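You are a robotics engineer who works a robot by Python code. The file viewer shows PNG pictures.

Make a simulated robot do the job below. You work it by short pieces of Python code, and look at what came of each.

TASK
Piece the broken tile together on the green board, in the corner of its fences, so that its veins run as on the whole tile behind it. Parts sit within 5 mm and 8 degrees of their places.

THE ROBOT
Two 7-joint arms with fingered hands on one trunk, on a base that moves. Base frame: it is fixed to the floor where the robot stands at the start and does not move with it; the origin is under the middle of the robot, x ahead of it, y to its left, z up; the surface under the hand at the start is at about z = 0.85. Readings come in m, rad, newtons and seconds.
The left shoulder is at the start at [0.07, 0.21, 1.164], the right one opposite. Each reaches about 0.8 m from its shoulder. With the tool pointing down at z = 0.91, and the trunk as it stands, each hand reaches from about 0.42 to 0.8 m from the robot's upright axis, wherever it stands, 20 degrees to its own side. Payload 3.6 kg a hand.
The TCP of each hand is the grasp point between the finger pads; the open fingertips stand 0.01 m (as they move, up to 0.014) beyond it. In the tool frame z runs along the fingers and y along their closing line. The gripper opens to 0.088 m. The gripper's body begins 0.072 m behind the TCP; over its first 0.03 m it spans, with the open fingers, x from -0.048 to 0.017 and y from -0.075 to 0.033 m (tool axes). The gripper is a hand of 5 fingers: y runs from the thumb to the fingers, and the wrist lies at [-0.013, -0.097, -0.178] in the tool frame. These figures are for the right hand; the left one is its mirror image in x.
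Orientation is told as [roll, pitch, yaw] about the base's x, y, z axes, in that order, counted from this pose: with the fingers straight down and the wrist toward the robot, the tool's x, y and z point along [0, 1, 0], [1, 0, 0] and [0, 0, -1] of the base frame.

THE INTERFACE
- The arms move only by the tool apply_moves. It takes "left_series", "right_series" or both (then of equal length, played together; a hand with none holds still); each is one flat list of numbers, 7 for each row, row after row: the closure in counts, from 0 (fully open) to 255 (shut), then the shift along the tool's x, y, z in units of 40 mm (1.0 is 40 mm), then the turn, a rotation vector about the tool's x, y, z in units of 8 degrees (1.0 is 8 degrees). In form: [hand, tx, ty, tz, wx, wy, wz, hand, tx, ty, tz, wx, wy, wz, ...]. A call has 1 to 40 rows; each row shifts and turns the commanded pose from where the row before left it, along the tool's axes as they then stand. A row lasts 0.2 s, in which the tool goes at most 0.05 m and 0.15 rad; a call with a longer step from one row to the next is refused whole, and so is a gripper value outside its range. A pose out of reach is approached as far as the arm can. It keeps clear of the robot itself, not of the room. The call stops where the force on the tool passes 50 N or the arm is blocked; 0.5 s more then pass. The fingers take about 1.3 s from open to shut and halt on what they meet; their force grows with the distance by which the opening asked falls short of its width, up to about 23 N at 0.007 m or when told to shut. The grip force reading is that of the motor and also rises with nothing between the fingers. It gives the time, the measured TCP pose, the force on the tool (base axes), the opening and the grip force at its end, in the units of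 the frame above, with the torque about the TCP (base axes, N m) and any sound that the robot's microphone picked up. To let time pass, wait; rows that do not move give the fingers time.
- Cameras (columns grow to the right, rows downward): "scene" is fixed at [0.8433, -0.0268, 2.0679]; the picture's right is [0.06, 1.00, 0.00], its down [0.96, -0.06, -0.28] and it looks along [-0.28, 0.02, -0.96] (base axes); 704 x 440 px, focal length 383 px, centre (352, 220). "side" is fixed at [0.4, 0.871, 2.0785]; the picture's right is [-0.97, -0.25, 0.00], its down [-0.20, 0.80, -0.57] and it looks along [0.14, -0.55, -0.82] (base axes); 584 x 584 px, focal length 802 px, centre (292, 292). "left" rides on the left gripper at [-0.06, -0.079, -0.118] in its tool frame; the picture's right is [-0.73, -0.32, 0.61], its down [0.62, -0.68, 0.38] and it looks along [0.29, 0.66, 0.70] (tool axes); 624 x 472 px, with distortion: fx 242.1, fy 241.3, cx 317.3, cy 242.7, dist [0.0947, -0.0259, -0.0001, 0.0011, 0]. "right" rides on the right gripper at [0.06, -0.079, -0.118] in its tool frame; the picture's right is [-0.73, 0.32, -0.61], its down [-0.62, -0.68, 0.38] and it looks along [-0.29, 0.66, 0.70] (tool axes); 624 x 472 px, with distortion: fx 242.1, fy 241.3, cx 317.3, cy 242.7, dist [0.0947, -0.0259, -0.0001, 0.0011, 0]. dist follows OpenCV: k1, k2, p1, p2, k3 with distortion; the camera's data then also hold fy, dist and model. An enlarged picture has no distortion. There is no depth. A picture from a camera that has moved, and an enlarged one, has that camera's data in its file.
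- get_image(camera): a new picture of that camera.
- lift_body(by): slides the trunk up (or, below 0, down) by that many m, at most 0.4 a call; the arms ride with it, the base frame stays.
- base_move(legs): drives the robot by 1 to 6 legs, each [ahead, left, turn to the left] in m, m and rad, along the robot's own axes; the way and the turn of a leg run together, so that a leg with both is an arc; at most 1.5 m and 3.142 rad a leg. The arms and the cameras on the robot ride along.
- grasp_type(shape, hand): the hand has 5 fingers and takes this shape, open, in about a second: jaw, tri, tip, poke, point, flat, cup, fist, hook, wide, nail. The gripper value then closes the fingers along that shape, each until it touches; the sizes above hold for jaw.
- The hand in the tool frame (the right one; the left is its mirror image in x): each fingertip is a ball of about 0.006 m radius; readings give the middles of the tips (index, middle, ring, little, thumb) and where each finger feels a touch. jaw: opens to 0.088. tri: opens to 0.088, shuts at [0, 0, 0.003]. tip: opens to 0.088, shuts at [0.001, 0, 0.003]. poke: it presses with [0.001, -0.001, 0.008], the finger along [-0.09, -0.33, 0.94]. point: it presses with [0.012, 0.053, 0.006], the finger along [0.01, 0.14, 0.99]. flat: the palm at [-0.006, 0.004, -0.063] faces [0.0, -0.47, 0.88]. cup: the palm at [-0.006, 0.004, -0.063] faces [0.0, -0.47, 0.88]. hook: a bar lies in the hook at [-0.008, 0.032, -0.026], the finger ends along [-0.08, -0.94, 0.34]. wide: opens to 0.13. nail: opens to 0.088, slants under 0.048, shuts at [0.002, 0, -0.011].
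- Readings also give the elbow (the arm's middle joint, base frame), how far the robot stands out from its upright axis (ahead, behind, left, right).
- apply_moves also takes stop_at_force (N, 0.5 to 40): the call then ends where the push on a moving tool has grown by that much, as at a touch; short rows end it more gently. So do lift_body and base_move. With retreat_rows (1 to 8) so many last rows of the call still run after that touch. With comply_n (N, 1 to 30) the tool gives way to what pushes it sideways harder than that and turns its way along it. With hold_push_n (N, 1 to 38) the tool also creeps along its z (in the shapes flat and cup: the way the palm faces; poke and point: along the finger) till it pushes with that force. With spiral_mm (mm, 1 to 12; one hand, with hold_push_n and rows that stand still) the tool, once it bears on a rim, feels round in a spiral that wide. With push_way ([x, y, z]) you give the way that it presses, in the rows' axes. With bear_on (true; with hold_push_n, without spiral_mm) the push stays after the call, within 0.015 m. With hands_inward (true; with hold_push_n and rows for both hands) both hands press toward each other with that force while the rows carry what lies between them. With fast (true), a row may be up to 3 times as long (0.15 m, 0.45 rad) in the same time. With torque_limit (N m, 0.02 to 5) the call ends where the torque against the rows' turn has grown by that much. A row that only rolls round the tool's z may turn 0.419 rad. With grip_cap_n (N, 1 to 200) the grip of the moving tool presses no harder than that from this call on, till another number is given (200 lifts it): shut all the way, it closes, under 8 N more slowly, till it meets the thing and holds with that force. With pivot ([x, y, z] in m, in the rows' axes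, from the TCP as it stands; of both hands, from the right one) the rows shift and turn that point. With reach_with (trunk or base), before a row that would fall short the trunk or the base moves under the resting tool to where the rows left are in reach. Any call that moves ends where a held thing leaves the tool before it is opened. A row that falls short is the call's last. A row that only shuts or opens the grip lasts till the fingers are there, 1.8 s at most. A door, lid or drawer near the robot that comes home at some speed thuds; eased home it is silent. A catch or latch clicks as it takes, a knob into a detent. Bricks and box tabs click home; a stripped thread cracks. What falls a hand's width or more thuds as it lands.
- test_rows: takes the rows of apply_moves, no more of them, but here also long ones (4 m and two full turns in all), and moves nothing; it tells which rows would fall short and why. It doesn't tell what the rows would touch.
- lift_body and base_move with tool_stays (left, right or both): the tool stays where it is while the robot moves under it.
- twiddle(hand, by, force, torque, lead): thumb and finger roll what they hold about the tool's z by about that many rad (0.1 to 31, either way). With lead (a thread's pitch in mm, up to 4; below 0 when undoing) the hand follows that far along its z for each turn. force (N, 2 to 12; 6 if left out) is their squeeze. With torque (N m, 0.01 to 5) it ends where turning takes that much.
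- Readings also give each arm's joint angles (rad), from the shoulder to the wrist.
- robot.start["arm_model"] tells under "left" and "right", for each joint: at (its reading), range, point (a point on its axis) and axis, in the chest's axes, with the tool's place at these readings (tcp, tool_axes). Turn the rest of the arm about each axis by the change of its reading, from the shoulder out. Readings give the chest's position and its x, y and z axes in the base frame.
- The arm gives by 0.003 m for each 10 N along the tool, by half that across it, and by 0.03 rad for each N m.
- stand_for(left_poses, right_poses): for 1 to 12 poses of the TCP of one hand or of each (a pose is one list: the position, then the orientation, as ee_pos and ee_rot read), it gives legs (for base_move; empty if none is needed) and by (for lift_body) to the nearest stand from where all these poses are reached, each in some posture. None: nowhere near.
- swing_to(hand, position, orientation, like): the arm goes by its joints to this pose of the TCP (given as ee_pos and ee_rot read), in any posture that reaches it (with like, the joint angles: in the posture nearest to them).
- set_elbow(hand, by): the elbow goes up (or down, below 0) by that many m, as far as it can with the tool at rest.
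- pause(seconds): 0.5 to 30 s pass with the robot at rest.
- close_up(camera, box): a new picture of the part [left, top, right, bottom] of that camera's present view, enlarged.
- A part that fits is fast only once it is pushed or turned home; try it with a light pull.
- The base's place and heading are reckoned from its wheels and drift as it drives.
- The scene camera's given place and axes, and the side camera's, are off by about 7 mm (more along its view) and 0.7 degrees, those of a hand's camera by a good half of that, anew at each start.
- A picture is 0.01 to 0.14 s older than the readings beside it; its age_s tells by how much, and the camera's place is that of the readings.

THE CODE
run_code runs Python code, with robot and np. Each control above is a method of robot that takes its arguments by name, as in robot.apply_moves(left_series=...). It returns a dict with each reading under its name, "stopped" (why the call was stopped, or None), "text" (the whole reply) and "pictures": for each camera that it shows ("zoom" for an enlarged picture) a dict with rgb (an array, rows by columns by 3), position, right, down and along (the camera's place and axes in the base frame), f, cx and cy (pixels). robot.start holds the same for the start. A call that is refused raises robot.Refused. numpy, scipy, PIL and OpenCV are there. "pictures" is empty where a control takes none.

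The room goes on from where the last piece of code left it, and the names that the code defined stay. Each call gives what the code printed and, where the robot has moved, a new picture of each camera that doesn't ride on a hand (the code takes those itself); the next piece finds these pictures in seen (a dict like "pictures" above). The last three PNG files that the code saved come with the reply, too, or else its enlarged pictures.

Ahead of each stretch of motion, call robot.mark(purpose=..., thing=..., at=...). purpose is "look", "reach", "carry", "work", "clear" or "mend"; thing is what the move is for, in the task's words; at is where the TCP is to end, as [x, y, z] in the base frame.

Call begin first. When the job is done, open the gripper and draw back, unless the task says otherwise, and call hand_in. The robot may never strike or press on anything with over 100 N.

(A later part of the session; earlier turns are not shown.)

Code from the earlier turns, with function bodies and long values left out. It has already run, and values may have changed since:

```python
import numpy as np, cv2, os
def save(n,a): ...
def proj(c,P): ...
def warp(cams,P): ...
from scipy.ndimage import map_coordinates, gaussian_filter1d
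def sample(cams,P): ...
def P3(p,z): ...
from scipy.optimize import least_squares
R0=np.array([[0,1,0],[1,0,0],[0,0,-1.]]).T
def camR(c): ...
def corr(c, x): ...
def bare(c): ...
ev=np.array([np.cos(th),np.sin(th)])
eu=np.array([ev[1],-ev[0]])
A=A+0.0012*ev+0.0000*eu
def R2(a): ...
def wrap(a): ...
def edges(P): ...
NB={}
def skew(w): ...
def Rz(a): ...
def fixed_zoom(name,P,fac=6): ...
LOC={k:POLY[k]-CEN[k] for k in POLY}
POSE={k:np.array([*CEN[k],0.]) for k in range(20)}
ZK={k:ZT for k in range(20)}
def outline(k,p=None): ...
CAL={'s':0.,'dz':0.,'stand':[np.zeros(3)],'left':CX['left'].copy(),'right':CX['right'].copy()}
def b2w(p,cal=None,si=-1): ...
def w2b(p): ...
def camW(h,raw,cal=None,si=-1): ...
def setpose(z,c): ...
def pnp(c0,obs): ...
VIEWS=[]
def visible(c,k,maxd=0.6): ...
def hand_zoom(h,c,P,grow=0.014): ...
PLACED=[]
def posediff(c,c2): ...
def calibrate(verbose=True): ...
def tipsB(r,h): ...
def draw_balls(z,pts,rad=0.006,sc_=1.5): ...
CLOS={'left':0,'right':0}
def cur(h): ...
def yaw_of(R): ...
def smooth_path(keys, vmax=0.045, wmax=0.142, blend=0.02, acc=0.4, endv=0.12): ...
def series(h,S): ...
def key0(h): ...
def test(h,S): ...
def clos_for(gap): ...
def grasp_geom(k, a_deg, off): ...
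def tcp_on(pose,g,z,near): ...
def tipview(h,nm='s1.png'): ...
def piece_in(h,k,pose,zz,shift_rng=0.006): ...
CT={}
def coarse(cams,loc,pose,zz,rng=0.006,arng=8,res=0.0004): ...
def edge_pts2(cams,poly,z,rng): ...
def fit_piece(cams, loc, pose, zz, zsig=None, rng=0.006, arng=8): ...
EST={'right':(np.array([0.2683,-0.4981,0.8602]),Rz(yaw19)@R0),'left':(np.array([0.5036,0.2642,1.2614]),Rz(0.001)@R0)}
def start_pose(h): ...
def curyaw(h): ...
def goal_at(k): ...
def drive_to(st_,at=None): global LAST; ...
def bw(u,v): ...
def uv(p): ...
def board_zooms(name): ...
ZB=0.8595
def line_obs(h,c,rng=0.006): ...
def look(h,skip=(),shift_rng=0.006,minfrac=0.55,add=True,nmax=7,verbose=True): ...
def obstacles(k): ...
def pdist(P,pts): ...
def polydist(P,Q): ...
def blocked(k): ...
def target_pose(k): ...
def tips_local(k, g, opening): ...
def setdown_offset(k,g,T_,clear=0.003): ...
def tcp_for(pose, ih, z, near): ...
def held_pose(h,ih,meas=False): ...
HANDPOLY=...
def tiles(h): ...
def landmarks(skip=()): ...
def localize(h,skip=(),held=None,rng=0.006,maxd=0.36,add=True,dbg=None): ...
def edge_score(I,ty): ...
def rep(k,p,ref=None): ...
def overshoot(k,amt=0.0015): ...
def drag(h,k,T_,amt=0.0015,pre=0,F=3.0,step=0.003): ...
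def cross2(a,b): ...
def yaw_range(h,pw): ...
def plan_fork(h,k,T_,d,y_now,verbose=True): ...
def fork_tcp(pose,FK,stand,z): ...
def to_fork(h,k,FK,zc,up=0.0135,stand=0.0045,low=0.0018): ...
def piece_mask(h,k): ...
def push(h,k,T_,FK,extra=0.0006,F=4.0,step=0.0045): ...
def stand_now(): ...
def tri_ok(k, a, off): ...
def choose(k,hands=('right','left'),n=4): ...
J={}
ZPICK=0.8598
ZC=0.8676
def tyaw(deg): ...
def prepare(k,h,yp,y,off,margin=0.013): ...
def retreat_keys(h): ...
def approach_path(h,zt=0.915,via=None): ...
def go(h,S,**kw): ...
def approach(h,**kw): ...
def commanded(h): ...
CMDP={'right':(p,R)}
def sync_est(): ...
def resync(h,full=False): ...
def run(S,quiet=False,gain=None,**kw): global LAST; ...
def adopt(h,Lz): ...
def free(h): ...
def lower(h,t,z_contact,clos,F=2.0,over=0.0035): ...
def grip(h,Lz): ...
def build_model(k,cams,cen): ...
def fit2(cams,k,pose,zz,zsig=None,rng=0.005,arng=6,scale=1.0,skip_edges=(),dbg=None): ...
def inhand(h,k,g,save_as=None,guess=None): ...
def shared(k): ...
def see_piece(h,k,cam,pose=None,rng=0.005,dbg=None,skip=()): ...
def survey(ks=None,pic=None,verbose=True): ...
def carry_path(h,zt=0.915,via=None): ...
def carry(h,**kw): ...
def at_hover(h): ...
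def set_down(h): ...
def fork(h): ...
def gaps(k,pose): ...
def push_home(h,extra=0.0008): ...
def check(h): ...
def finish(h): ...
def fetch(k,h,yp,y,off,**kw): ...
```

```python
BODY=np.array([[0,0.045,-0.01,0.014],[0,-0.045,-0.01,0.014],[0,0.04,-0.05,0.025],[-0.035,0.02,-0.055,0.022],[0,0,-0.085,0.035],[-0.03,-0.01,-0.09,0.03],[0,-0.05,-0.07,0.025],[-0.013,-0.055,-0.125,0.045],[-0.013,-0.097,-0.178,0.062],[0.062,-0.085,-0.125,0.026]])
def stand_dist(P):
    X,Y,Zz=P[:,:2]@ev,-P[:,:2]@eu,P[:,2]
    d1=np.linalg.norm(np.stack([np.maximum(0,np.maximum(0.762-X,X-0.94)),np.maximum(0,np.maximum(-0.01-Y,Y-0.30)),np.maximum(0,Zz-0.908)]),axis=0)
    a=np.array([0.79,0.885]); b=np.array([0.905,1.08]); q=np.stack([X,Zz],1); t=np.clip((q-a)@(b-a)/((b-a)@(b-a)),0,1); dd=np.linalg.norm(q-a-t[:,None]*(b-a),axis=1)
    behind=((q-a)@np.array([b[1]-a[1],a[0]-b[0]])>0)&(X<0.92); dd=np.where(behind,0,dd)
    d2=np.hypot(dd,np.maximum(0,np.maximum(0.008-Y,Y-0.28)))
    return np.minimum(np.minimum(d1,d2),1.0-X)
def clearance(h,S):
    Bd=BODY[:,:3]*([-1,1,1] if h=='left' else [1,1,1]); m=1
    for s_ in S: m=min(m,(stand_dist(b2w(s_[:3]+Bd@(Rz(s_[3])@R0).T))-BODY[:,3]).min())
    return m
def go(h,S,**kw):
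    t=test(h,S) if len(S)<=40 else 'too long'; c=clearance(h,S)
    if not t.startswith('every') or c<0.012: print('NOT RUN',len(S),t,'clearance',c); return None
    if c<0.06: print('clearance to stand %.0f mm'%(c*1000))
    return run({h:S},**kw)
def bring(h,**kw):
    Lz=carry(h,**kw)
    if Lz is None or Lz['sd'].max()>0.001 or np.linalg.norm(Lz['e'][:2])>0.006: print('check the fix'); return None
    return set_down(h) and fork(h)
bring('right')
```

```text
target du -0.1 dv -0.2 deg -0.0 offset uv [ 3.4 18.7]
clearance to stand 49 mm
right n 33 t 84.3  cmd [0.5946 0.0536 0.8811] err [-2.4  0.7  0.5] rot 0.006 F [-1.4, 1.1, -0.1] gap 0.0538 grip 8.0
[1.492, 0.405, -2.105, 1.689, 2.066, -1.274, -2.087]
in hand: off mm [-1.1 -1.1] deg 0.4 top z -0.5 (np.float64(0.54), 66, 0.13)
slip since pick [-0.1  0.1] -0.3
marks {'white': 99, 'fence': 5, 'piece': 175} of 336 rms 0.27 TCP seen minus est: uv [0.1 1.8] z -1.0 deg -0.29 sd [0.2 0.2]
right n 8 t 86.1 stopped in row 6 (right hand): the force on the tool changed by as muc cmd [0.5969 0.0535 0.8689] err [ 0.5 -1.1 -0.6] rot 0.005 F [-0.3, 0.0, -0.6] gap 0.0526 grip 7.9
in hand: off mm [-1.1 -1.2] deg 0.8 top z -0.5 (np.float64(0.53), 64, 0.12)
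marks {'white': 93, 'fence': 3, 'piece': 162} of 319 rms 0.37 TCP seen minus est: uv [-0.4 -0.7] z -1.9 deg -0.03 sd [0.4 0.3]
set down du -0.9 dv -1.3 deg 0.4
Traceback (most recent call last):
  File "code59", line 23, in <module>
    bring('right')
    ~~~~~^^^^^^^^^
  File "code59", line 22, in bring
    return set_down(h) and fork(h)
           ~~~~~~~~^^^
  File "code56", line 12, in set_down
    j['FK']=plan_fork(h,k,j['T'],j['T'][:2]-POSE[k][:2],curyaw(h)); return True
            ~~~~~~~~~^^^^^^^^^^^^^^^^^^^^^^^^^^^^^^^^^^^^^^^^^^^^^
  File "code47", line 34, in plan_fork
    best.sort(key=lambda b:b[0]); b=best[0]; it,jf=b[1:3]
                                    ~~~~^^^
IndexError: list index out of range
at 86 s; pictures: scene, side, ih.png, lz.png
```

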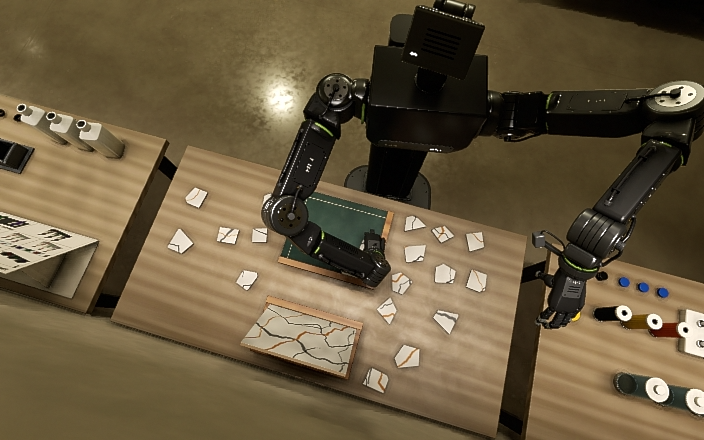

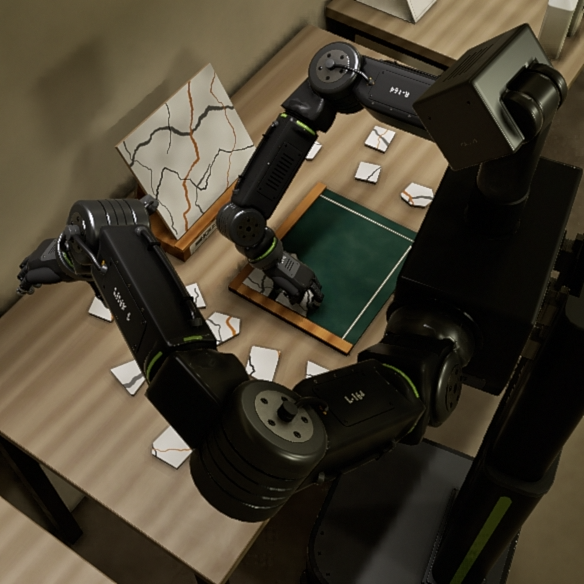

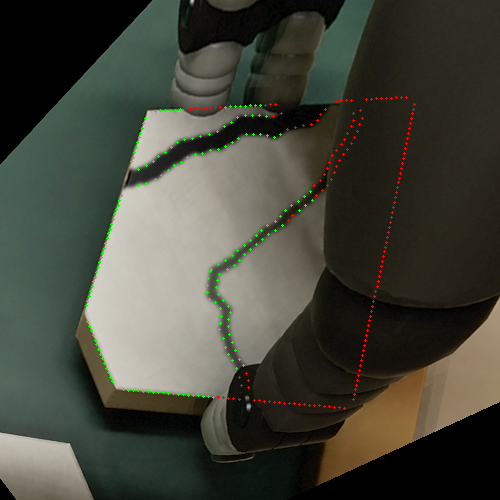

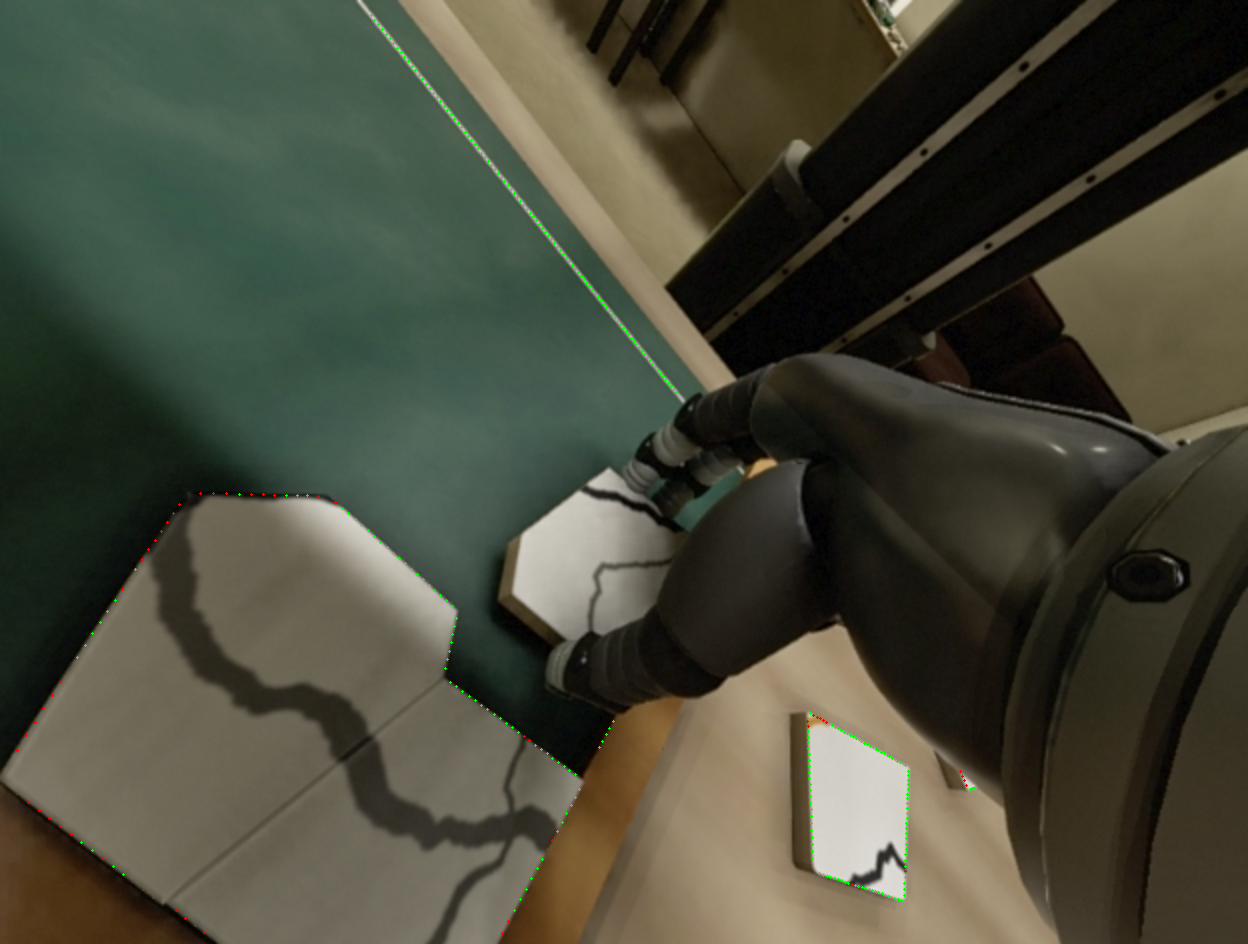

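```python
def plan_fork(h,k,T_,d,y_now,verbose=True):
    P=outline(k,T_); A_,B_,n,L=edges(P); c=T_[:2]; d=d/np.linalg.norm(d); O=[Q for Q in obstacles(k) if polydist(P,Q)<0.03]
    bl=[b[0] for b in blocked(k)]; free_=[i for i in range(len(L)) if i not in bl and L[i]>0.013]; best=[]; ps=CAL['stand'][-1][2]
    Bn=[b[2] for b in blocked(k) if b[3]>0.02]; lo,hi=yaw_range(h,c-0.02*d)
    for it in free_:
        for jf in free_:
            if it==jf or abs(cross2(n[it],n[jf]))<0.45: continue
            al0,be0=np.linalg.solve(-np.stack([n[it],n[jf]],1),d)
            if min(al0,be0)<-0.5: continue
            al,be=max(al0,0),max(be0,0)
            cover=sum(max(0,-np.linalg.solve(-np.stack([n[it],n[jf]],1),b).min()) for b in Bn)
            for lt in np.arange(0.006,L[it]-0.0055,0.002):
                for lf in np.arange(0.006,L[jf]-0.0055,0.002):
                    pt=A_[it]+(B_[it]-A_[it])*lt/L[it]; pf=A_[jf]+(B_[jf]-A_[jf])*lf/L[jf]
                    tt,tf=cross2(pt-c,-n[it]),cross2(pf-c,-n[jf]); tq=al*tt+be*tf
                    if abs(tq)>0.008: continue
                    bt=pt+0.006*n[it]; bf=pf+0.006*n[jf]; D=np.linalg.norm(bf-bt)
                    if D<0.028 or D>0.078: continue
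                    for sg in(1,-1):
                        yw=np.arctan2(*(bf-bt)[::-1])+sg*np.arcsin(0.0072/D); e=np.array([np.cos(yw),np.sin(yw)]); span=np.sqrt(D*D-0.0072**2); m=bt+e*span; b2=2*m-bf
                        if (b2-bf)@n[jf]<0: continue
                        clr=min(pdist(Q,np.array([bt,bf,b2])).min() for Q in O)-0.0075
                        if clr<0.002: continue
                        tcp=bt+e*span/2; yb=y_now+wrap(yw-ps-y_now)
                        mg=min(yb-lo,hi-yb) if np.isfinite(lo) else -0.3
                        cost=abs(tq)/0.002+(abs(tt)+abs(tf))/0.008+abs(yb-y_now)*1.5+max(0,0.25-mg)*12+max(0,0.25-min(al0,be0))*4+cover*2+max(0,0.009-min(lt,L[it]-lt,lf,L[jf]-lf))/0.003+max(0,0.005-clr)/0.003
                        best.append((cost,it,jf,tcp,yw,span-0.012,al0,be0,tq,clr,mg,yb))
    best.sort(key=lambda b:b[0]); b=best[0]; it,jf=b[1:3]
    if verbose: print('fork thumb on',NB.get((k,it)),'fingers on',NB.get((k,jf)),'turn %.0f gap %.1f weights %.2f %.2f tq %.1f clr %.1f margin %.0f cost %.1f'%(np.degrees(b[11]-y_now),b[5]*1000,b[6],b[7],b[8]*1000,b[9]*1000,np.degrees(b[10]),b[0]))
    back=np.linalg.solve(np.stack([n[it],n[jf]]),[1,1.])
    return dict(g=((b[3]-c)@R2(T_[2]),b[4]-T_[2]),gap=b[5],back=back@R2(T_[2]),yb=b[11],nt=n[it]@R2(T_[2]),nf=n[jf]@R2(T_[2]))
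j=J['right']; j['FK']=plan_fork('right',12,j['T'],j['T'][:2]-POSE[12][:2],curyaw('right'))
def fork_ok(h):
    j=J[h]; Lz=j['Lz']; k=j['k']
    return Lz['sd'].max()<0.0012 and np.linalg.norm(Lz['e'][:2])<0.004 and np.linalg.norm(POSE[k][:2]-j['SD'][:2])<0.004 and abs(wrap(POSE[k][2]-j['SD'][2]))<0.09 and (j['zv'] is None or Lz['p'][2]-j['zv']<0.0035)
if fork('right') and fork_ok('right'): push_home('right',0.0006)
```

```text
fork thumb on 11 fingers on 5 turn -40 gap 25.4 weights -0.12 1.04 tq 0.9 clr 15.6 margin 86 cost 3.6
right n 14 t 90.2  cmd [0.5656 0.0348 0.8704] err [-0.4 -0.6 -0.7] rot 0.003 F [-0.7, 0.1, -0.4] gap 0.0257 grip 0.1
touch None
marks {'white': 100, 'fence': 5, 'piece': 101} of 243 rms 0.82 TCP seen minus est: uv [-1.6 -1.6] z -2.9 deg -0.22 sd [0.7 0.2]
height over touch 0.5 shard ('du -0.5 dv -0.3 deg -0.1', (np.float64(0.38), 58, 0.13))
right n 8 t 92.1  cmd [0.5862 0.0338 0.8704] err [ 2.  -1.2  1.7] rot 0.006 F [-0.2, 0.2, -0.6] gap 0.0258 grip 0.0
touch None
marks {'white': 102, 'fence': 17, 'piece': 106} of 271 rms 0.26 TCP seen minus est: uv [ 0.4 -0. ] z -1.0 deg -0.21 sd [0.5 0.2]
home? du 0.2 dv 0.3 deg 0.3 | nominal du 0.1 dv 0.2 deg 0.3 (np.float64(0.33), 30, 0.13) {'left': (0.5, 0.2), 19: (0.8, 0.5), 17: (0.4, 0.4)}
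at 92 s; pictures: scene, side, lz.png, ih.png
```

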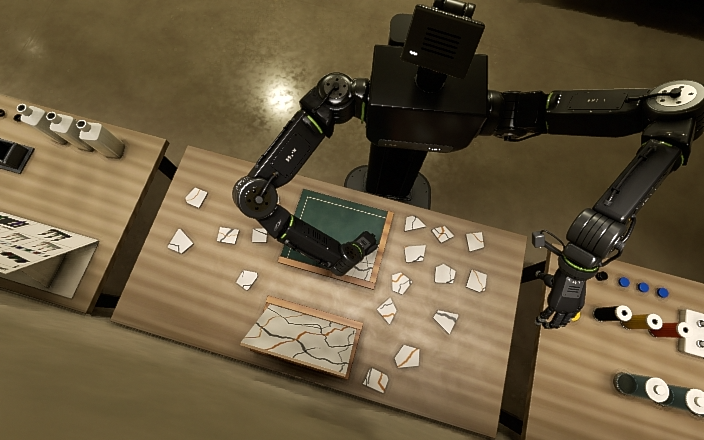

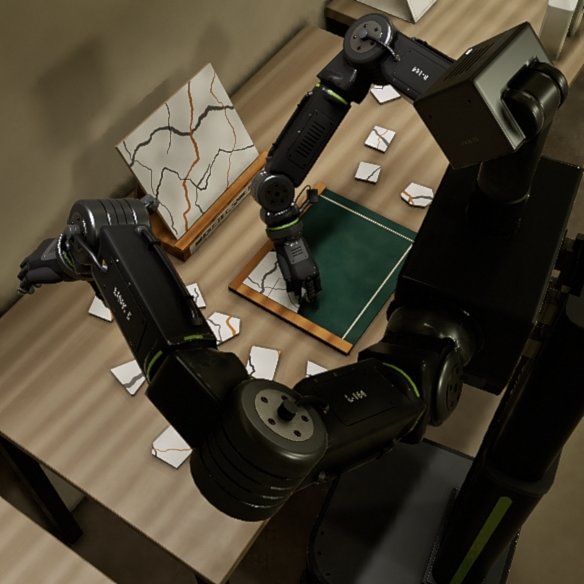

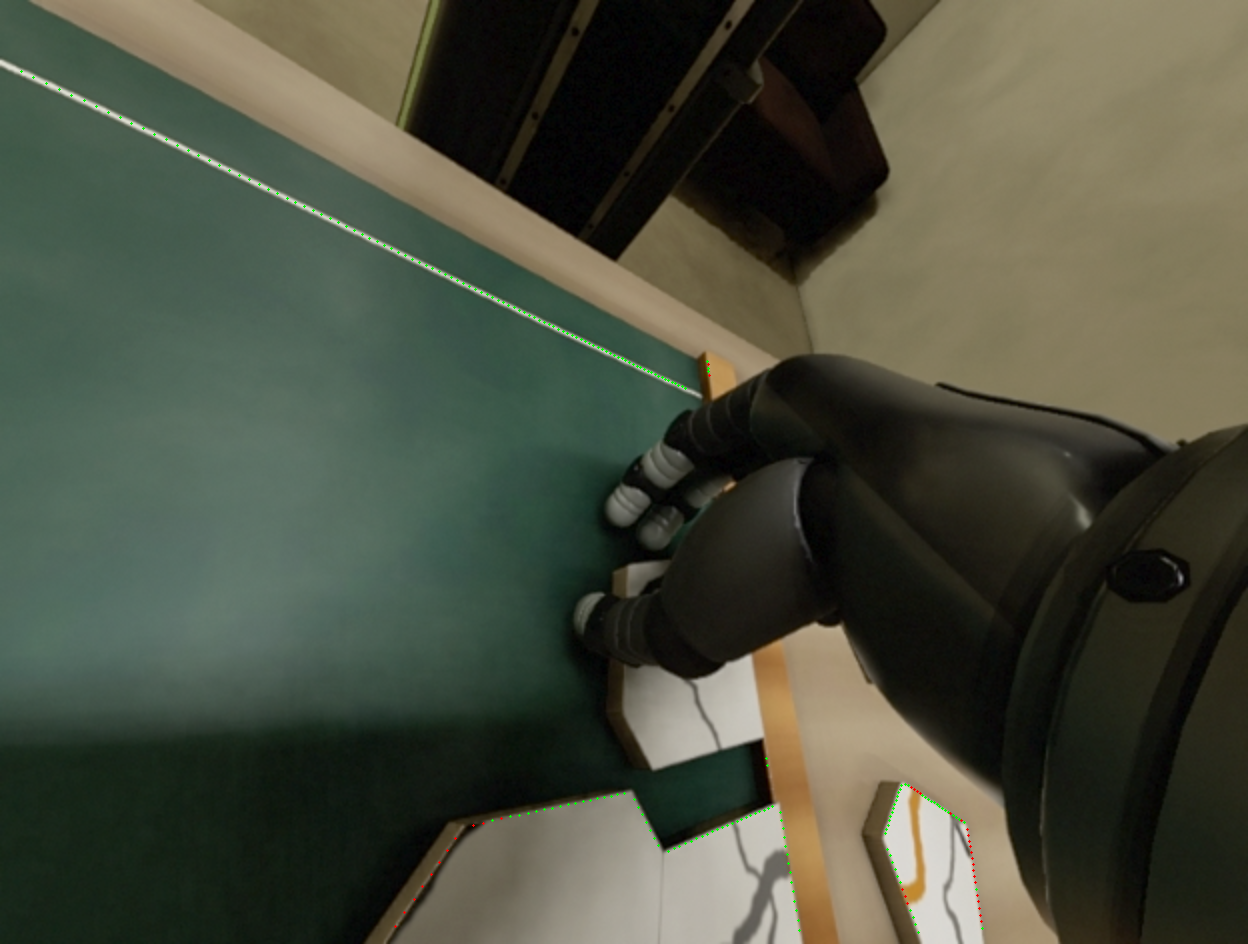

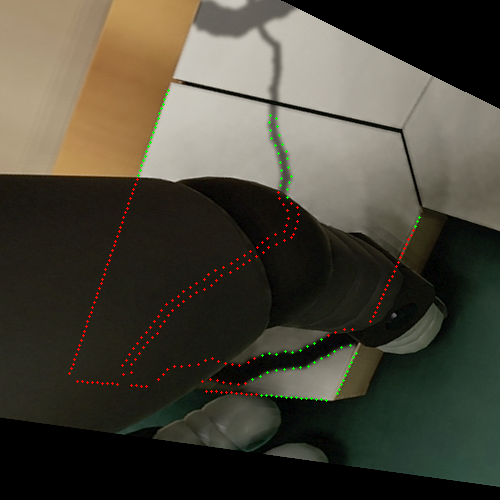

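```python
VIEWS.pop()
def localize(h,skip=(),held=None,rng=0.006,maxd=0.36,add=True,dbg=None,quiet=False):
    raw=robot.get_image(camera=h)['pictures'][h]; c=camW(h,raw); Zs=tiles(h); Q,N,Ty=landmarks(skip)
    # start from the commanded pose blended with the reading
    ct=corr(CT[h],CAL[h]); Rc=Rz(CAL['stand'][-1][2])@CMDP[h][1]@R0.T; pc=b2w(CMDP[h][0])+Rc@ct['position']*(1+CAL['s'])
    cc_=dict(c); cc_['position']=pc; cc_['right'],cc_['down'],cc_['along']=(Rc@camR(ct)).T; dd=posediff(c,cc_)
    if np.abs(dd[:3]).max()<0.005 and np.abs(dd[3:]).max()<0.02: c=corr(c,dd*0.5)
    d=Q-c['position']; zz=d@c['along']; ok=(zz>0.03)&(np.hypot(d@c['right'],d@c['down'])<1.55*zz)&(np.linalg.norm(d,axis=1)<maxd)
    px=proj(c,Q); ok&=(px>5).all(1)&(px[:,0]<619)&(px[:,1]<467)
    hp=HANDPOLY.copy()
    if h=='left': hp[:,0]=634-hp[:,0]
    masks=[hp.astype(np.float32)]
    if held is not None:
        k,ih=held; P=LOC[k]*1.06@R2(ih[0][2]).T+ih[0][:2]
        masks.append(cv2.convexHull(proj(ct,np.vstack([P3(P,ih[1]),P3(P,ih[1]-0.009)])).astype(np.float32)))
    for m in masks: ok&=np.array([cv2.pointPolygonTest(m,(float(u),float(v)),False)<0 if o else False for (u,v),o in zip(px,ok)])
    Q,N,Ty=Q[ok],N[ok],Ty[ok]; ts=np.arange(-rng*1.42-0.003,rng*1.42+0.003,0.0001)
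    if len(Q)<15: print('too few marks in view'); return None
    I=sample([setpose(z,c) for z in Zs],Q[:,None]+P3(ts[None,:,None]*N[:,None],0)); Sc=np.zeros(I.shape[:2])
    for ty in('white','fence','piece'):
        if (Ty==ty).any(): Sc[Ty==ty]=edge_score(I[Ty==ty],ty)
    nanm=gaussian_filter1d(np.isnan(I).any(2).astype(float),8,axis=1)>1e-3; Sc[nanm]=0; Sc[:,:16]=0; Sc[:,-16:]=0
    Sb=gaussian_filter1d(np.clip(Sc,0,1),4,axis=1); rr=np.linalg.norm(Q-c['position'],axis=1); w=1/np.maximum(rr,0.15)**2*np.where(Ty=='white',0.3,1)
    D=np.array([(a,b) for a in np.arange(-rng,rng+1e-6,0.0003) for b in np.arange(-rng,rng+1e-6,0.0003)])
    idx=np.clip(np.round((D@N.T-ts[0])/0.0001).astype(int),0,len(ts)-1); sc_=(Sb[np.arange(len(Q))[None],idx]*w).sum(1)*(1-0.15*(D**2).sum(1)/rng**2); dl=D[sc_.argmax()]
    pred=N@dl; sig=np.array([0.004]*3+[0.004]*3); x=np.zeros(6); x[:3]=np.array([*-dl,0])@camR(c)
    for win in(0.0016,0.0012,0.0009,0.0007):
        pts=[];sel=[]
        for j in range(len(Q)):
            m=np.where(np.abs(ts-pred[j])<win*max(1,rr[j]/0.18))[0]
            if len(m)<3: continue
            i=m[Sc[j,m].argmax()]
            if Sc[j,i]<0.3 or i in(m[0],m[-1]): continue
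            hw=12 if Ty[j]=='white' else 5; ww=np.clip(Sc[j,i-hw:i+hw+1]-0.5*Sc[j,i],0,None); pts.append(Q[j]+[*(N[j]*(ww@ts[i-hw:i+hw+1])/ww.sum()),0]); sel.append(j)
        if len(sel)<12: print('too few marks'); return None
        ry=(np.array(pts)-c['position'])@camR(c); sg=np.where(Ty[sel]=='fence',0.0005,0.0003)*np.maximum(rr[sel],0.15)/0.15
        def f(x):
            cm=corr(c,x); d=ry@camR(cm).T; t=(Q[sel,2]-cm['position'][2])/d[:,2]; P=cm['position'][:2]+t[:,None]*d[:,:2]
            return np.concatenate([np.einsum('ij,ij->i',P-Q[sel,:2],N[sel])/sg,3*x/sig,[3*(cm['position'][2]-c['position'][2]+0.0008)/0.0012]])
        s=least_squares(f,x,loss='soft_l1',x_scale=0.001); x=s.x; c2=corr(c,x)
        d=((Q-c2['position'])@camR(c2))@camR(c).T; Pq=c['position']+d*((Q[:,2]-c['position'][2])/d[:,2])[:,None]; pred=np.einsum('ij,ij->i',(Pq-Q)[:,:2],N)
    Jm=s.jac; cov=np.linalg.inv(Jm.T@Jm)*9; Jd=Jm[:-7]; covd=np.linalg.inv(Jd.T@Jd/9+np.eye(6)/0.05**2); rms=np.sqrt(np.mean(f(x)[:-7]**2))
    Rw=camR(c2)@camR(ct).T; pw=c2['position']-Rw@ct['position']*(1+CAL['s'])
    tcpc=-ct['position']@camR(ct); Jt=camR(c2)@np.hstack([np.eye(3),-skew(tcpc)]); Cb=np.stack([eu,-ev])@(Jt@cov@Jt.T)[:2,:2]@np.stack([eu,-ev]).T
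    e=pw-b2w(EST[h][0]); yw=np.arctan2(Rw[1,0],Rw[0,0]); ey=wrap(yw-CAL['stand'][-1][2]-yaw_of(EST[h][1]))
    if not quiet: print('fix',[int((Ty[sel]==t).sum()) for t in('white','fence','piece')],'of',len(Q),'rms',rms.round(2),'uv',(uv(A+e[:2])*1000).round(1),'z',round(e[2]*1000,1),'deg',np.degrees(ey).round(2),'sd',(np.sqrt(np.diag(Cb))*1000).round(1))
    if add and rms<0.5: VIEWS.append(dict(h=h,raw=bare(raw),cam=bare(c2),cov=covd,si=len(CAL['stand'])-1))
    if dbg:
        im=cv2.resize(np.clip(255*(raw['rgb']/255.)**0.7,0,255).astype(np.uint8),None,fx=1.3,fy=1.3); ss=set(sel)
        for j,q in enumerate(proj(c2,Q)*1.3): cv2.circle(im,(int(q[0]),int(q[1])),1,(0,255,0) if j in ss else(255,0,0),-1)
        save(dbg,im)
    return dict(p=pw,yaw=yw,e=e,ey=ey,cam=c2,sd=np.sqrt(np.diag(Cb))*(1 if rms<0.7 else 5),rms=rms)
def fetch(k,h,yp,y,off,**kw):
    prepare(k,h,yp,y,off); r=approach(h,**kw)
    if not r or r['stopped']: return None
    return fetch2(h)
def fetch2(h):
    k=J[h]['k']; survey(PLACED[-4:],pic='b.png'); localize(h,quiet=True); calibrate(False); J[h]['Lz']=Lz=localize(h,add=False)
    if Lz is None or Lz['sd'].max()>0.0012 or np.linalg.norm(Lz['e'][:2])>0.006: print('check the fix'); return None
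    res=see_piece(h,k,Lz['cam']); print('shard to pick',res and (rep(k,res[0],POSE[k]),res[2:]))
    if res is None or np.linalg.norm(res[0][:2]-POSE[k][:2])>0.002: print('shard not where expected'); return None
    return grip(h,Lz)
check('right'); finish('right')
fetch(10,'right',208,180,0)
```

```text
fix [103, 16, 125] of 271 rms 0.32 uv [ 0.5 -0. ] z -0.9 deg -0.21 sd [0.5 0.2]
home? du 0.2 dv 0.3 deg 0.4 | nominal du 0.1 dv 0.2 deg 0.3 (np.float64(0.32), 30, 0.13) {'left': (0.6, 0.2), 19: (0.8, 0.5), 17: (0.4, 0.4)}
shard 10 width 43.9 clearance at pick 36 mm
right n 11 t 94.8  cmd [0.5158 0.2077 0.8748] err [ 0.7 -2.2 -0.3] rot 0.004 F [0.1, 0.3, 0.0] gap 0.0559 grip 0.0
[1.384, -0.052, -2.047, 1.656, 2.0, -1.272, -1.904]
19 du 0.2 dv 0.3 deg -0.0 moved 0.0 scene (np.float64(1.0), 104, 0.08)
17 du -0.7 dv -0.2 deg 0.0 moved 0.0 scene (np.float64(1.0), 37, 0.08)
12 du 0.2 dv 0.3 deg -0.1 moved 0.2 side (np.float64(0.63), 41, 0.1)
fix [60, 50, 123] of 260 rms 0.33 uv [-0.3 -0.6] z -1.7 deg -0.11 sd [0.1 0.2]
shard to pick ('du 0.1 dv -0.1 deg 0.0', (np.float64(0.74), 60, 0.09))
right n 8 t 96.7 stopped in row 7 (right hand): the force on the tool changed by as muc cmd [0.5157 0.208  0.86  ] err [ 1.4  0.  -0.3] rot 0.004 F [0.1, 0.3, 1.2] gap 0.0559 grip 0.1
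right n 1 t 98.0  cmd [0.5157 0.208  0.86  ] err [ 1.6  0.1 -0.2] rot 0.005 F [0.3, -0.4, 1.8] gap 0.0397 grip 8.1
[[0.0076, 0.0228, 0.0051], [-0.0076, 0.0224, 0.004], None, None, [0.0009, -0.0217, 0.0019]]
in hand: off mm [-0.5  2.2] deg 0.4 top z 0.3 (np.float64(0.65), 44, 0.07)
at 98 s; pictures: scene, side, b.png, ih.png
```

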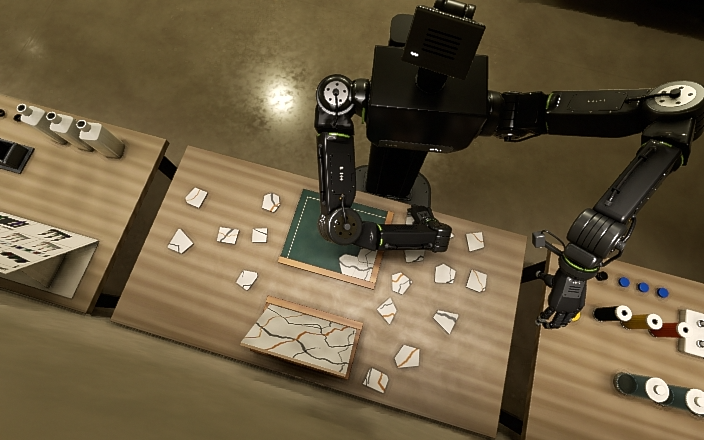

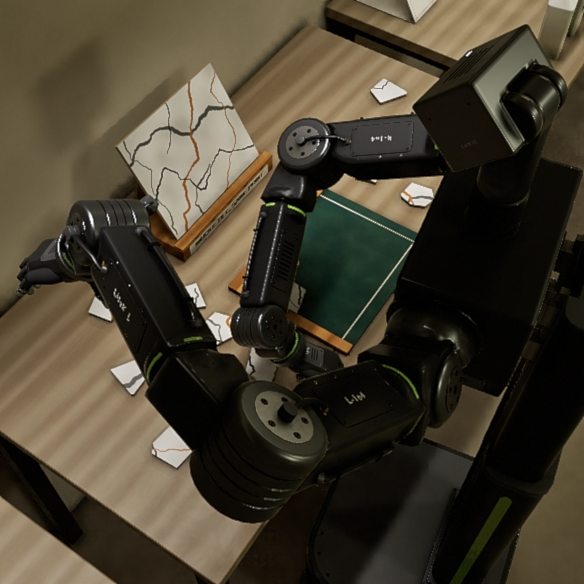

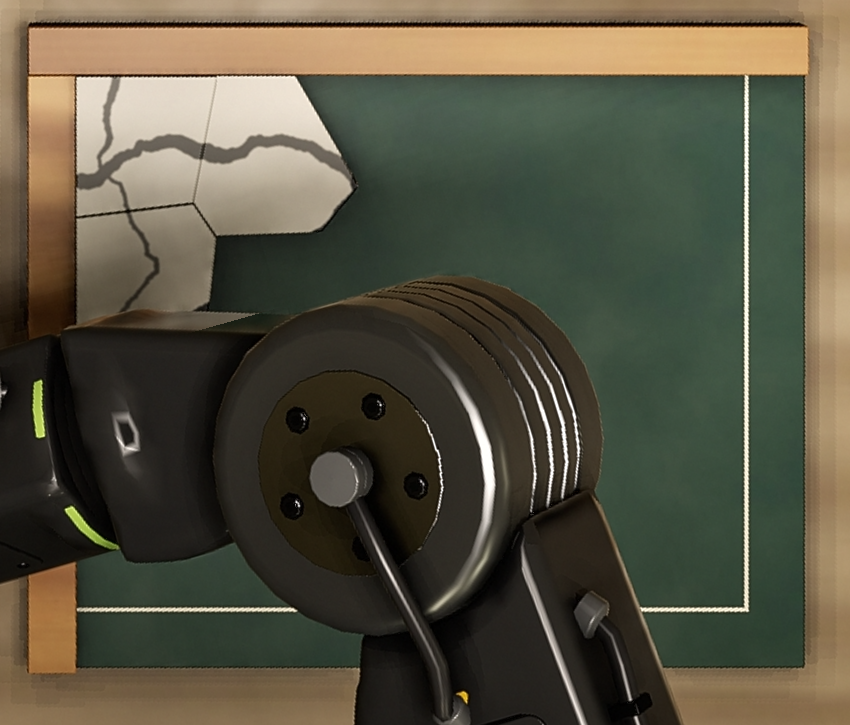

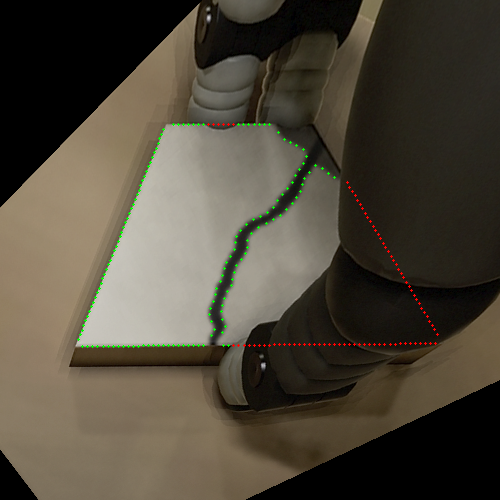

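```python
def lay(h,extra=0.0007,**kw):
    if bring(h,**kw) and fork_ok(h): return push_home(h,extra)
    print('halted')
lay('right')
```

```text
target du -1.0 dv -0.1 deg 0.0 offset uv [15.2 19.9]
right n 11 t 100.8  cmd [ 0.6155 -0.0691  0.8811] err [-1.1 -2.2  2.9] rot 0.003 F [-0.9, -0.1, -0.8] gap 0.0392 grip 7.7
[1.532, 0.689, -2.161, 1.606, 2.103, -1.323, -2.272]
in hand: off mm [-0.3  2.2] deg 0.0 top z -0.1 (np.float64(0.56), 36, 0.08)
slip since pick [ 0.2 -0.1] -0.4
fix [178, 83, 129] of 403 rms 0.17 uv [0.4 1.1] z -0.2 deg 0.05 sd [0.2 0.1]
right n 8 t 102.8 stopped in row 7 (right hand): the force on the tool changed by as muc cmd [ 0.6162 -0.0695  0.8681] err [ 0.2  0.3 -0.5] rot 0.007 F [-0.1, 0.2, -0.7] gap 0.0387 grip 7.6
in hand: off mm [-0.5  1.9] deg 1.2 top z 0.0 (np.float64(0.53), 34, 0.07)
fix [178, 74, 106] of 364 rms 0.17 uv [-1.8 -1.2] z -1.8 deg -0.33 sd [0.2 0.1]
set down du -1.6 dv -0.9 deg 1.2
fork thumb on 1 fingers on 16 turn -45 gap 23.5 weights 0.63 0.57 tq -0.2 clr 5.3 margin 62 cost 3.3
right n 15 t 106.9  cmd [ 0.586  -0.0821  0.8696] err [-1.6 -1.8 -0.7] rot 0.005 F [-0.3, 0.0, -0.2] gap 0.0228 grip 0.0
touch None
fix [221, 74, 30] of 339 rms 0.3 uv [1.6 0.6] z -1.6 deg -0.17 sd [0.1 0.2]
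height over touch 1.7 shard ('du 0.2 dv -0.2 deg -0.3', (np.float64(0.47), 27, 0.13))
right n 10 t 109.8  cmd [ 0.6156 -0.072   0.8696] err [-1.1  0.3 -0. ] rot 0.005 F [-1.1, -0.7, 0.6] gap 0.0239 grip 0.1
touch None
fix [115, 59, 0] of 195 rms 0.12 uv [-1.1  0.1] z -1.6 deg -0.14 sd [1.8 0.4]
home? du -0.2 dv -0.2 deg -0.1 | nominal du -1.2 dv -0.2 deg -0.1 (np.float64(0.42), 7, 0.04) {'far': (-0.2, 0.0), 17: (0.2, 0.3)}
at 110 s; pictures: scene, side, lz.png, ih.png
```

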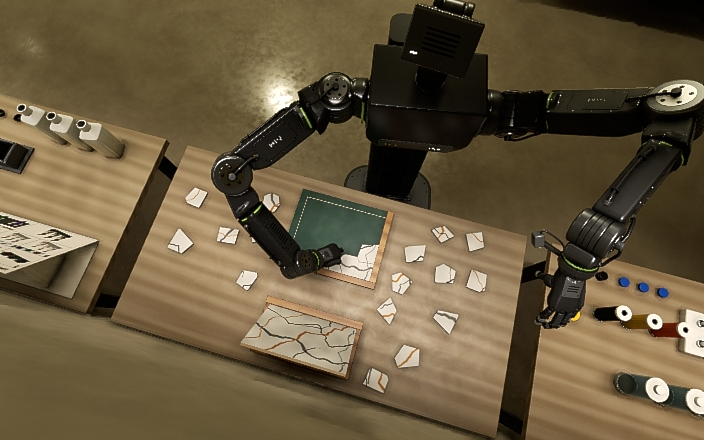

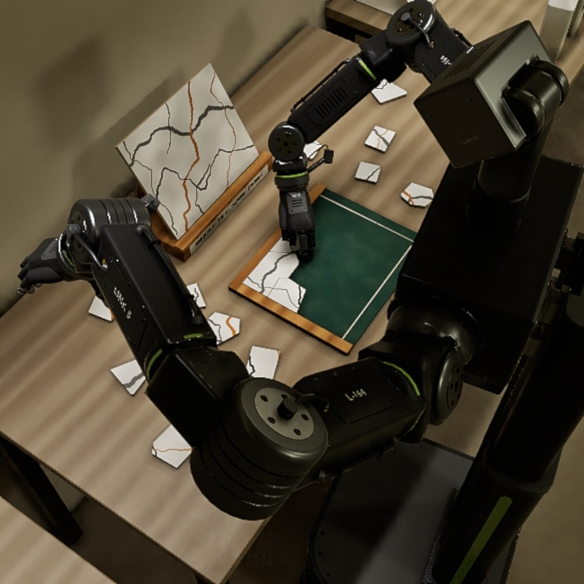

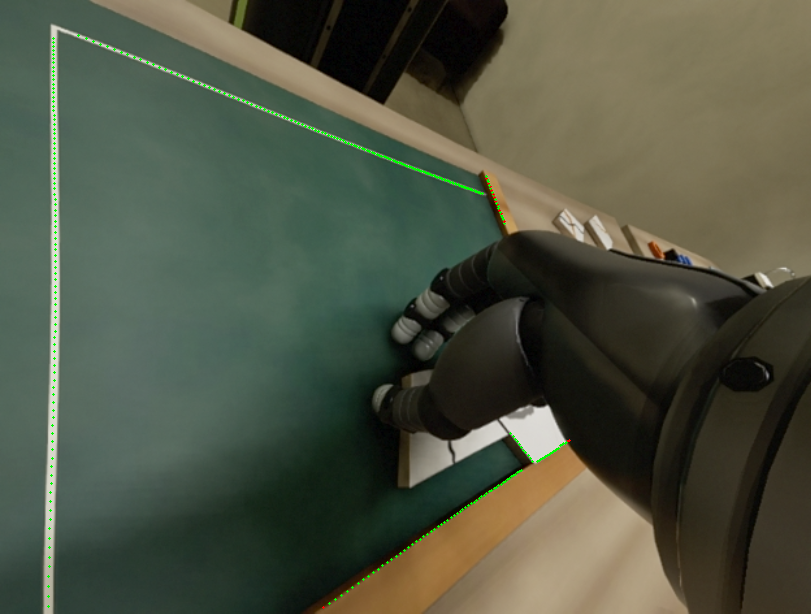

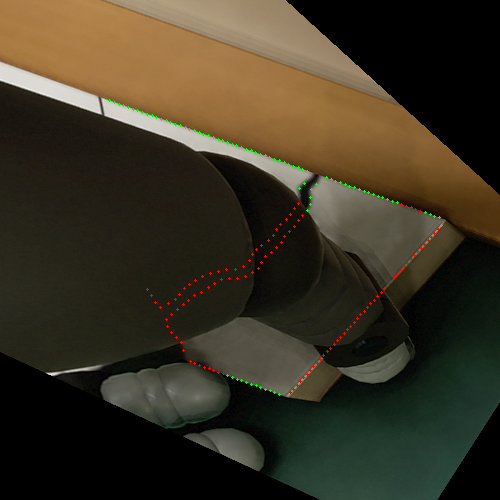

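```python
finish('right')
for o in[(73,177),(-8,96),(79,183)]:
    prepare(11,'right',o[0],o[1],0); S=approach_path('right'); S2=np.vstack([S,[[*S[-1,:2],ZPICK,*S[-1,3:]]]]); print(o,len(S),clearance('right',S2).round(3),test('right',S))
z=fixed_zoom('scene',P3(np.array(0.77*ev+0.04*eu),0.88),5); U,V=np.meshgrid(np.arange(0.05,-0.17,-0.0003),np.arange(0.86,0.68,-0.0003)); im=warp([z],P3(V[...,None]*ev-U[...,None]*eu,0.89)); cv2.line(im,(200,0),(200,326),(255,0,0)); cv2.line(im,(0,326),(200,326),(255,0,0)); save('s1.png',im)
```

```text
shard 11 width 47.1 clearance at pick 82 mm
(73, 177) 12 0.018 every row is in reach
shard 11 width 53.3 clearance at pick 74 mm
(-8, 96) 21 0.012 every row is in reach
shard 11 width 47.2 clearance at pick 79 mm
(79, 183) 11 0.019 every row is in reach
at 110 s; pictures: scene, side, s1.png
```

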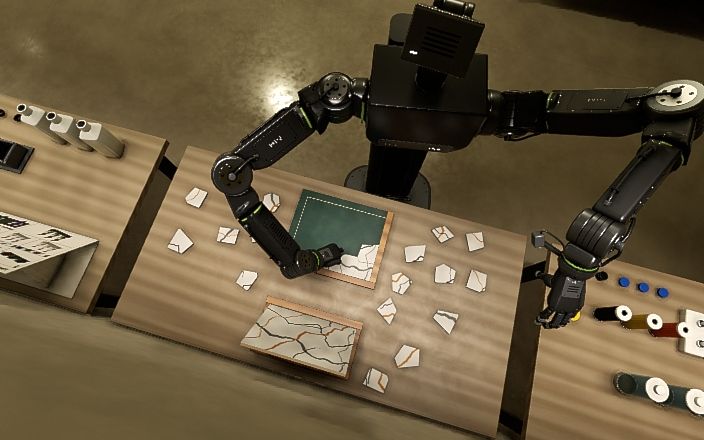

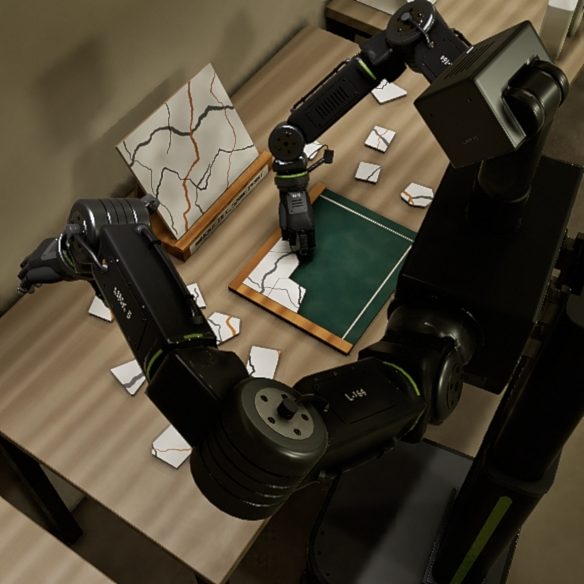

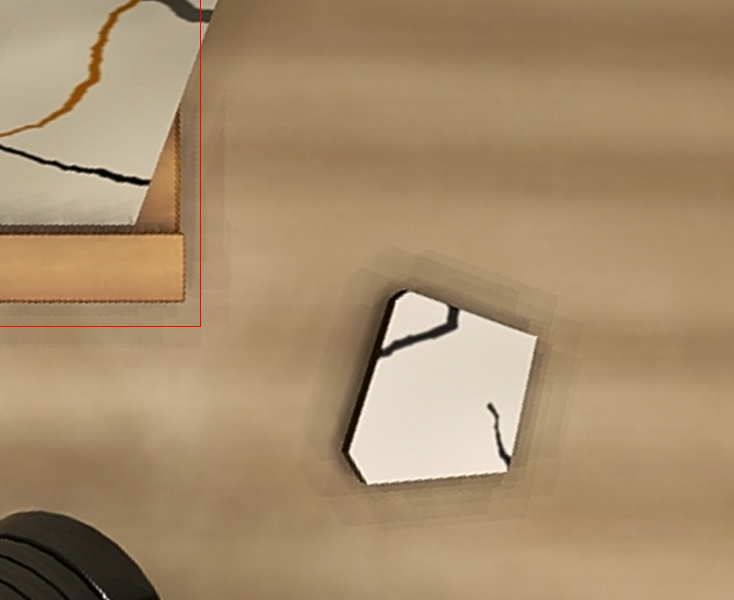

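```python
fetch(11,'right',76,180,0,via=-0.025*ev+0.015*eu)
```

```text
shard 11 width 47.1 clearance at pick 81 mm
clearance to stand 23 mm
right n 12 t 112.7  cmd [ 0.6702 -0.3349  0.8748] err [-1.1  0.4 -0.8] rot 0.005 F [0.2, -0.3, 0.1] gap 0.0595 grip 0.2
[1.272, 1.134, -1.892, 0.991, 2.583, -0.997, -1.772]
19 du 0.2 dv 0.3 deg -0.0 moved 0.0 scene (np.float64(1.0), 104, 0.09)
17 du -0.6 dv -0.2 deg 0.0 moved 0.1 scene (np.float64(1.0), 16, 0.08)
12 du 0.1 dv 0.2 deg -0.0 moved 0.1 scene (np.float64(1.0), 76, 0.07)
10 du -0.9 dv 0.1 deg -0.0 moved 0.5 scene (np.float64(1.0), 64, 0.07)
fix [37, 60, 119] of 219 rms 0.42 uv [ 0.7 -0.2] z -2.0 deg -0.24 sd [0.3 0.2]
shard to pick ('du 0.0 dv -0.1 deg 0.1', (np.float64(0.68), 62, 0.13))
right n 8 t 114.9 stopped in row 8 (right hand): the force on the tool changed by as muc cmd [ 0.6695 -0.3334  0.8591] err [0.5 0.1 0.4] rot 0.006 F [-0.2, 0.4, 1.3] gap 0.0598 grip 0.0
right n 1 t 116.4  cmd [ 0.6695 -0.3334  0.8591] err [0.7 0.1 0.4] rot 0.006 F [0.1, 0.1, 1.0] gap 0.0428 grip 8.0
[[0.0078, 0.0233, 0.0044], [-0.0082, 0.0231, 0.0046], None, None, [0.0002, -0.0251, 0.0029]]
in hand: off mm [-1.   0.2] deg 0.3 top z 0.1 (np.float64(0.53), 55, 0.1)
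at 116 s; pictures: scene, side, b.png, ih.png
```

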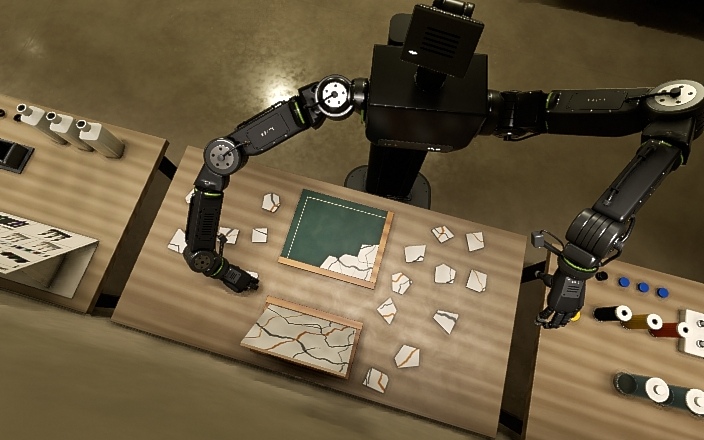

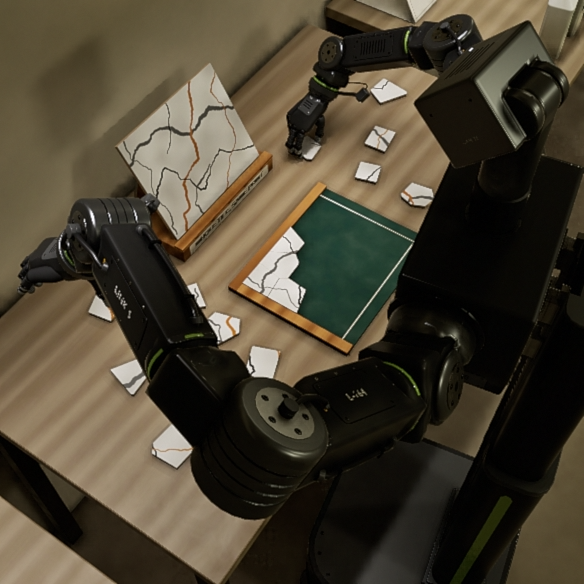

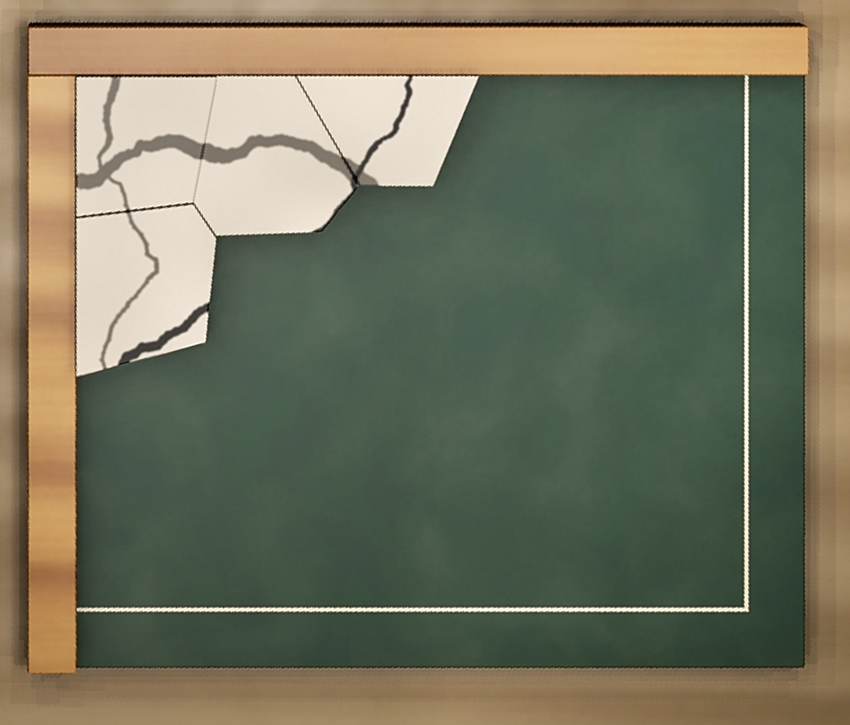

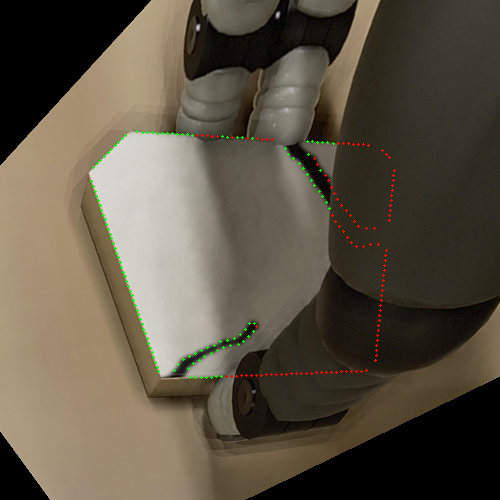

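```python
lay('right',via=-0.025*ev+0.015*eu)
```

```text
target du -0.2 dv -0.6 deg -0.0 offset uv [ 1.5 18.9]
clearance to stand 22 mm
right n 17 t 120.4  cmd [0.573  0.0063 0.8811] err [-0.   1.2 -3.4] rot 0.005 F [-1.3, -0.3, -0.1] gap 0.0416 grip 7.9
[1.431, 0.635, -2.049, 1.796, 1.988, -1.243, -1.99]
in hand: off mm [-1.5  0.1] deg 0.6 top z 0.4 (np.float64(0.47), 53, 0.08)
slip since pick [-0.5 -0. ] 0.3
fix [133, 0, 147] of 321 rms 0.3 uv [-2.1 -0.3] z -4.6 deg -0.19 sd [0.2 0.2]
right n 9 t 122.4 stopped in row 7 (right hand): the force on the tool changed by as muc cmd [0.5731 0.0045 0.8691] err [-0.7  0.8 -0.8] rot 0.005 F [0.2, -0.4, -1.1] gap 0.0414 grip 8.1
in hand: off mm [-1.3  0.2] deg 0.1 top z -0.2 (np.float64(0.48), 53, 0.09)
fix [119, 0, 131] of 287 rms 0.3 uv [0.3 1. ] z -2.6 deg 0.08 sd [0.2 0.2]
set down du -0.1 dv -0.2 deg -0.4
fork thumb on 16 fingers on 9 turn -31 gap 37.5 weights 0.15 1.05 tq -0.7 clr 12.2 margin 91 cost 1.6
right n 13 t 126.2  cmd [ 0.5503 -0.0123  0.8706] err [-0.   1.9 -1.4] rot 0.005 F [0.0, 0.1, 0.3] gap 0.037 grip 0.0
touch None
fix [101, 0, 115] of 237 rms 0.28 uv [-1.2 -0.8] z -2.6 deg -0.16 sd [0.6 0.2]
height over touch 1.4 shard ('du 0.5 dv -0.4 deg 0.6', (np.float64(0.46), 33, 0.09))
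right n 9 t 128.3  cmd [ 0.5755 -0.013   0.8706] err [ 0.2  1.9 -0.9] rot 0.006 F [-0.6, 0.3, 0.2] gap 0.0368 grip 0.1
touch None
fix [120, 1, 118] of 267 rms 0.38 uv [0.6 0.3] z -2.3 deg -0.01 sd [0.5 0.2]
home? du 0.0 dv 0.2 deg -0.3 | nominal du -0.2 dv -0.3 deg -0.3 (np.float64(0.3), 21, 0.06) {12: (0.2, 0.4), 17: (0.4, 0.6)}
at 128 s; pictures: scene, side, lz.png, ih.png
```

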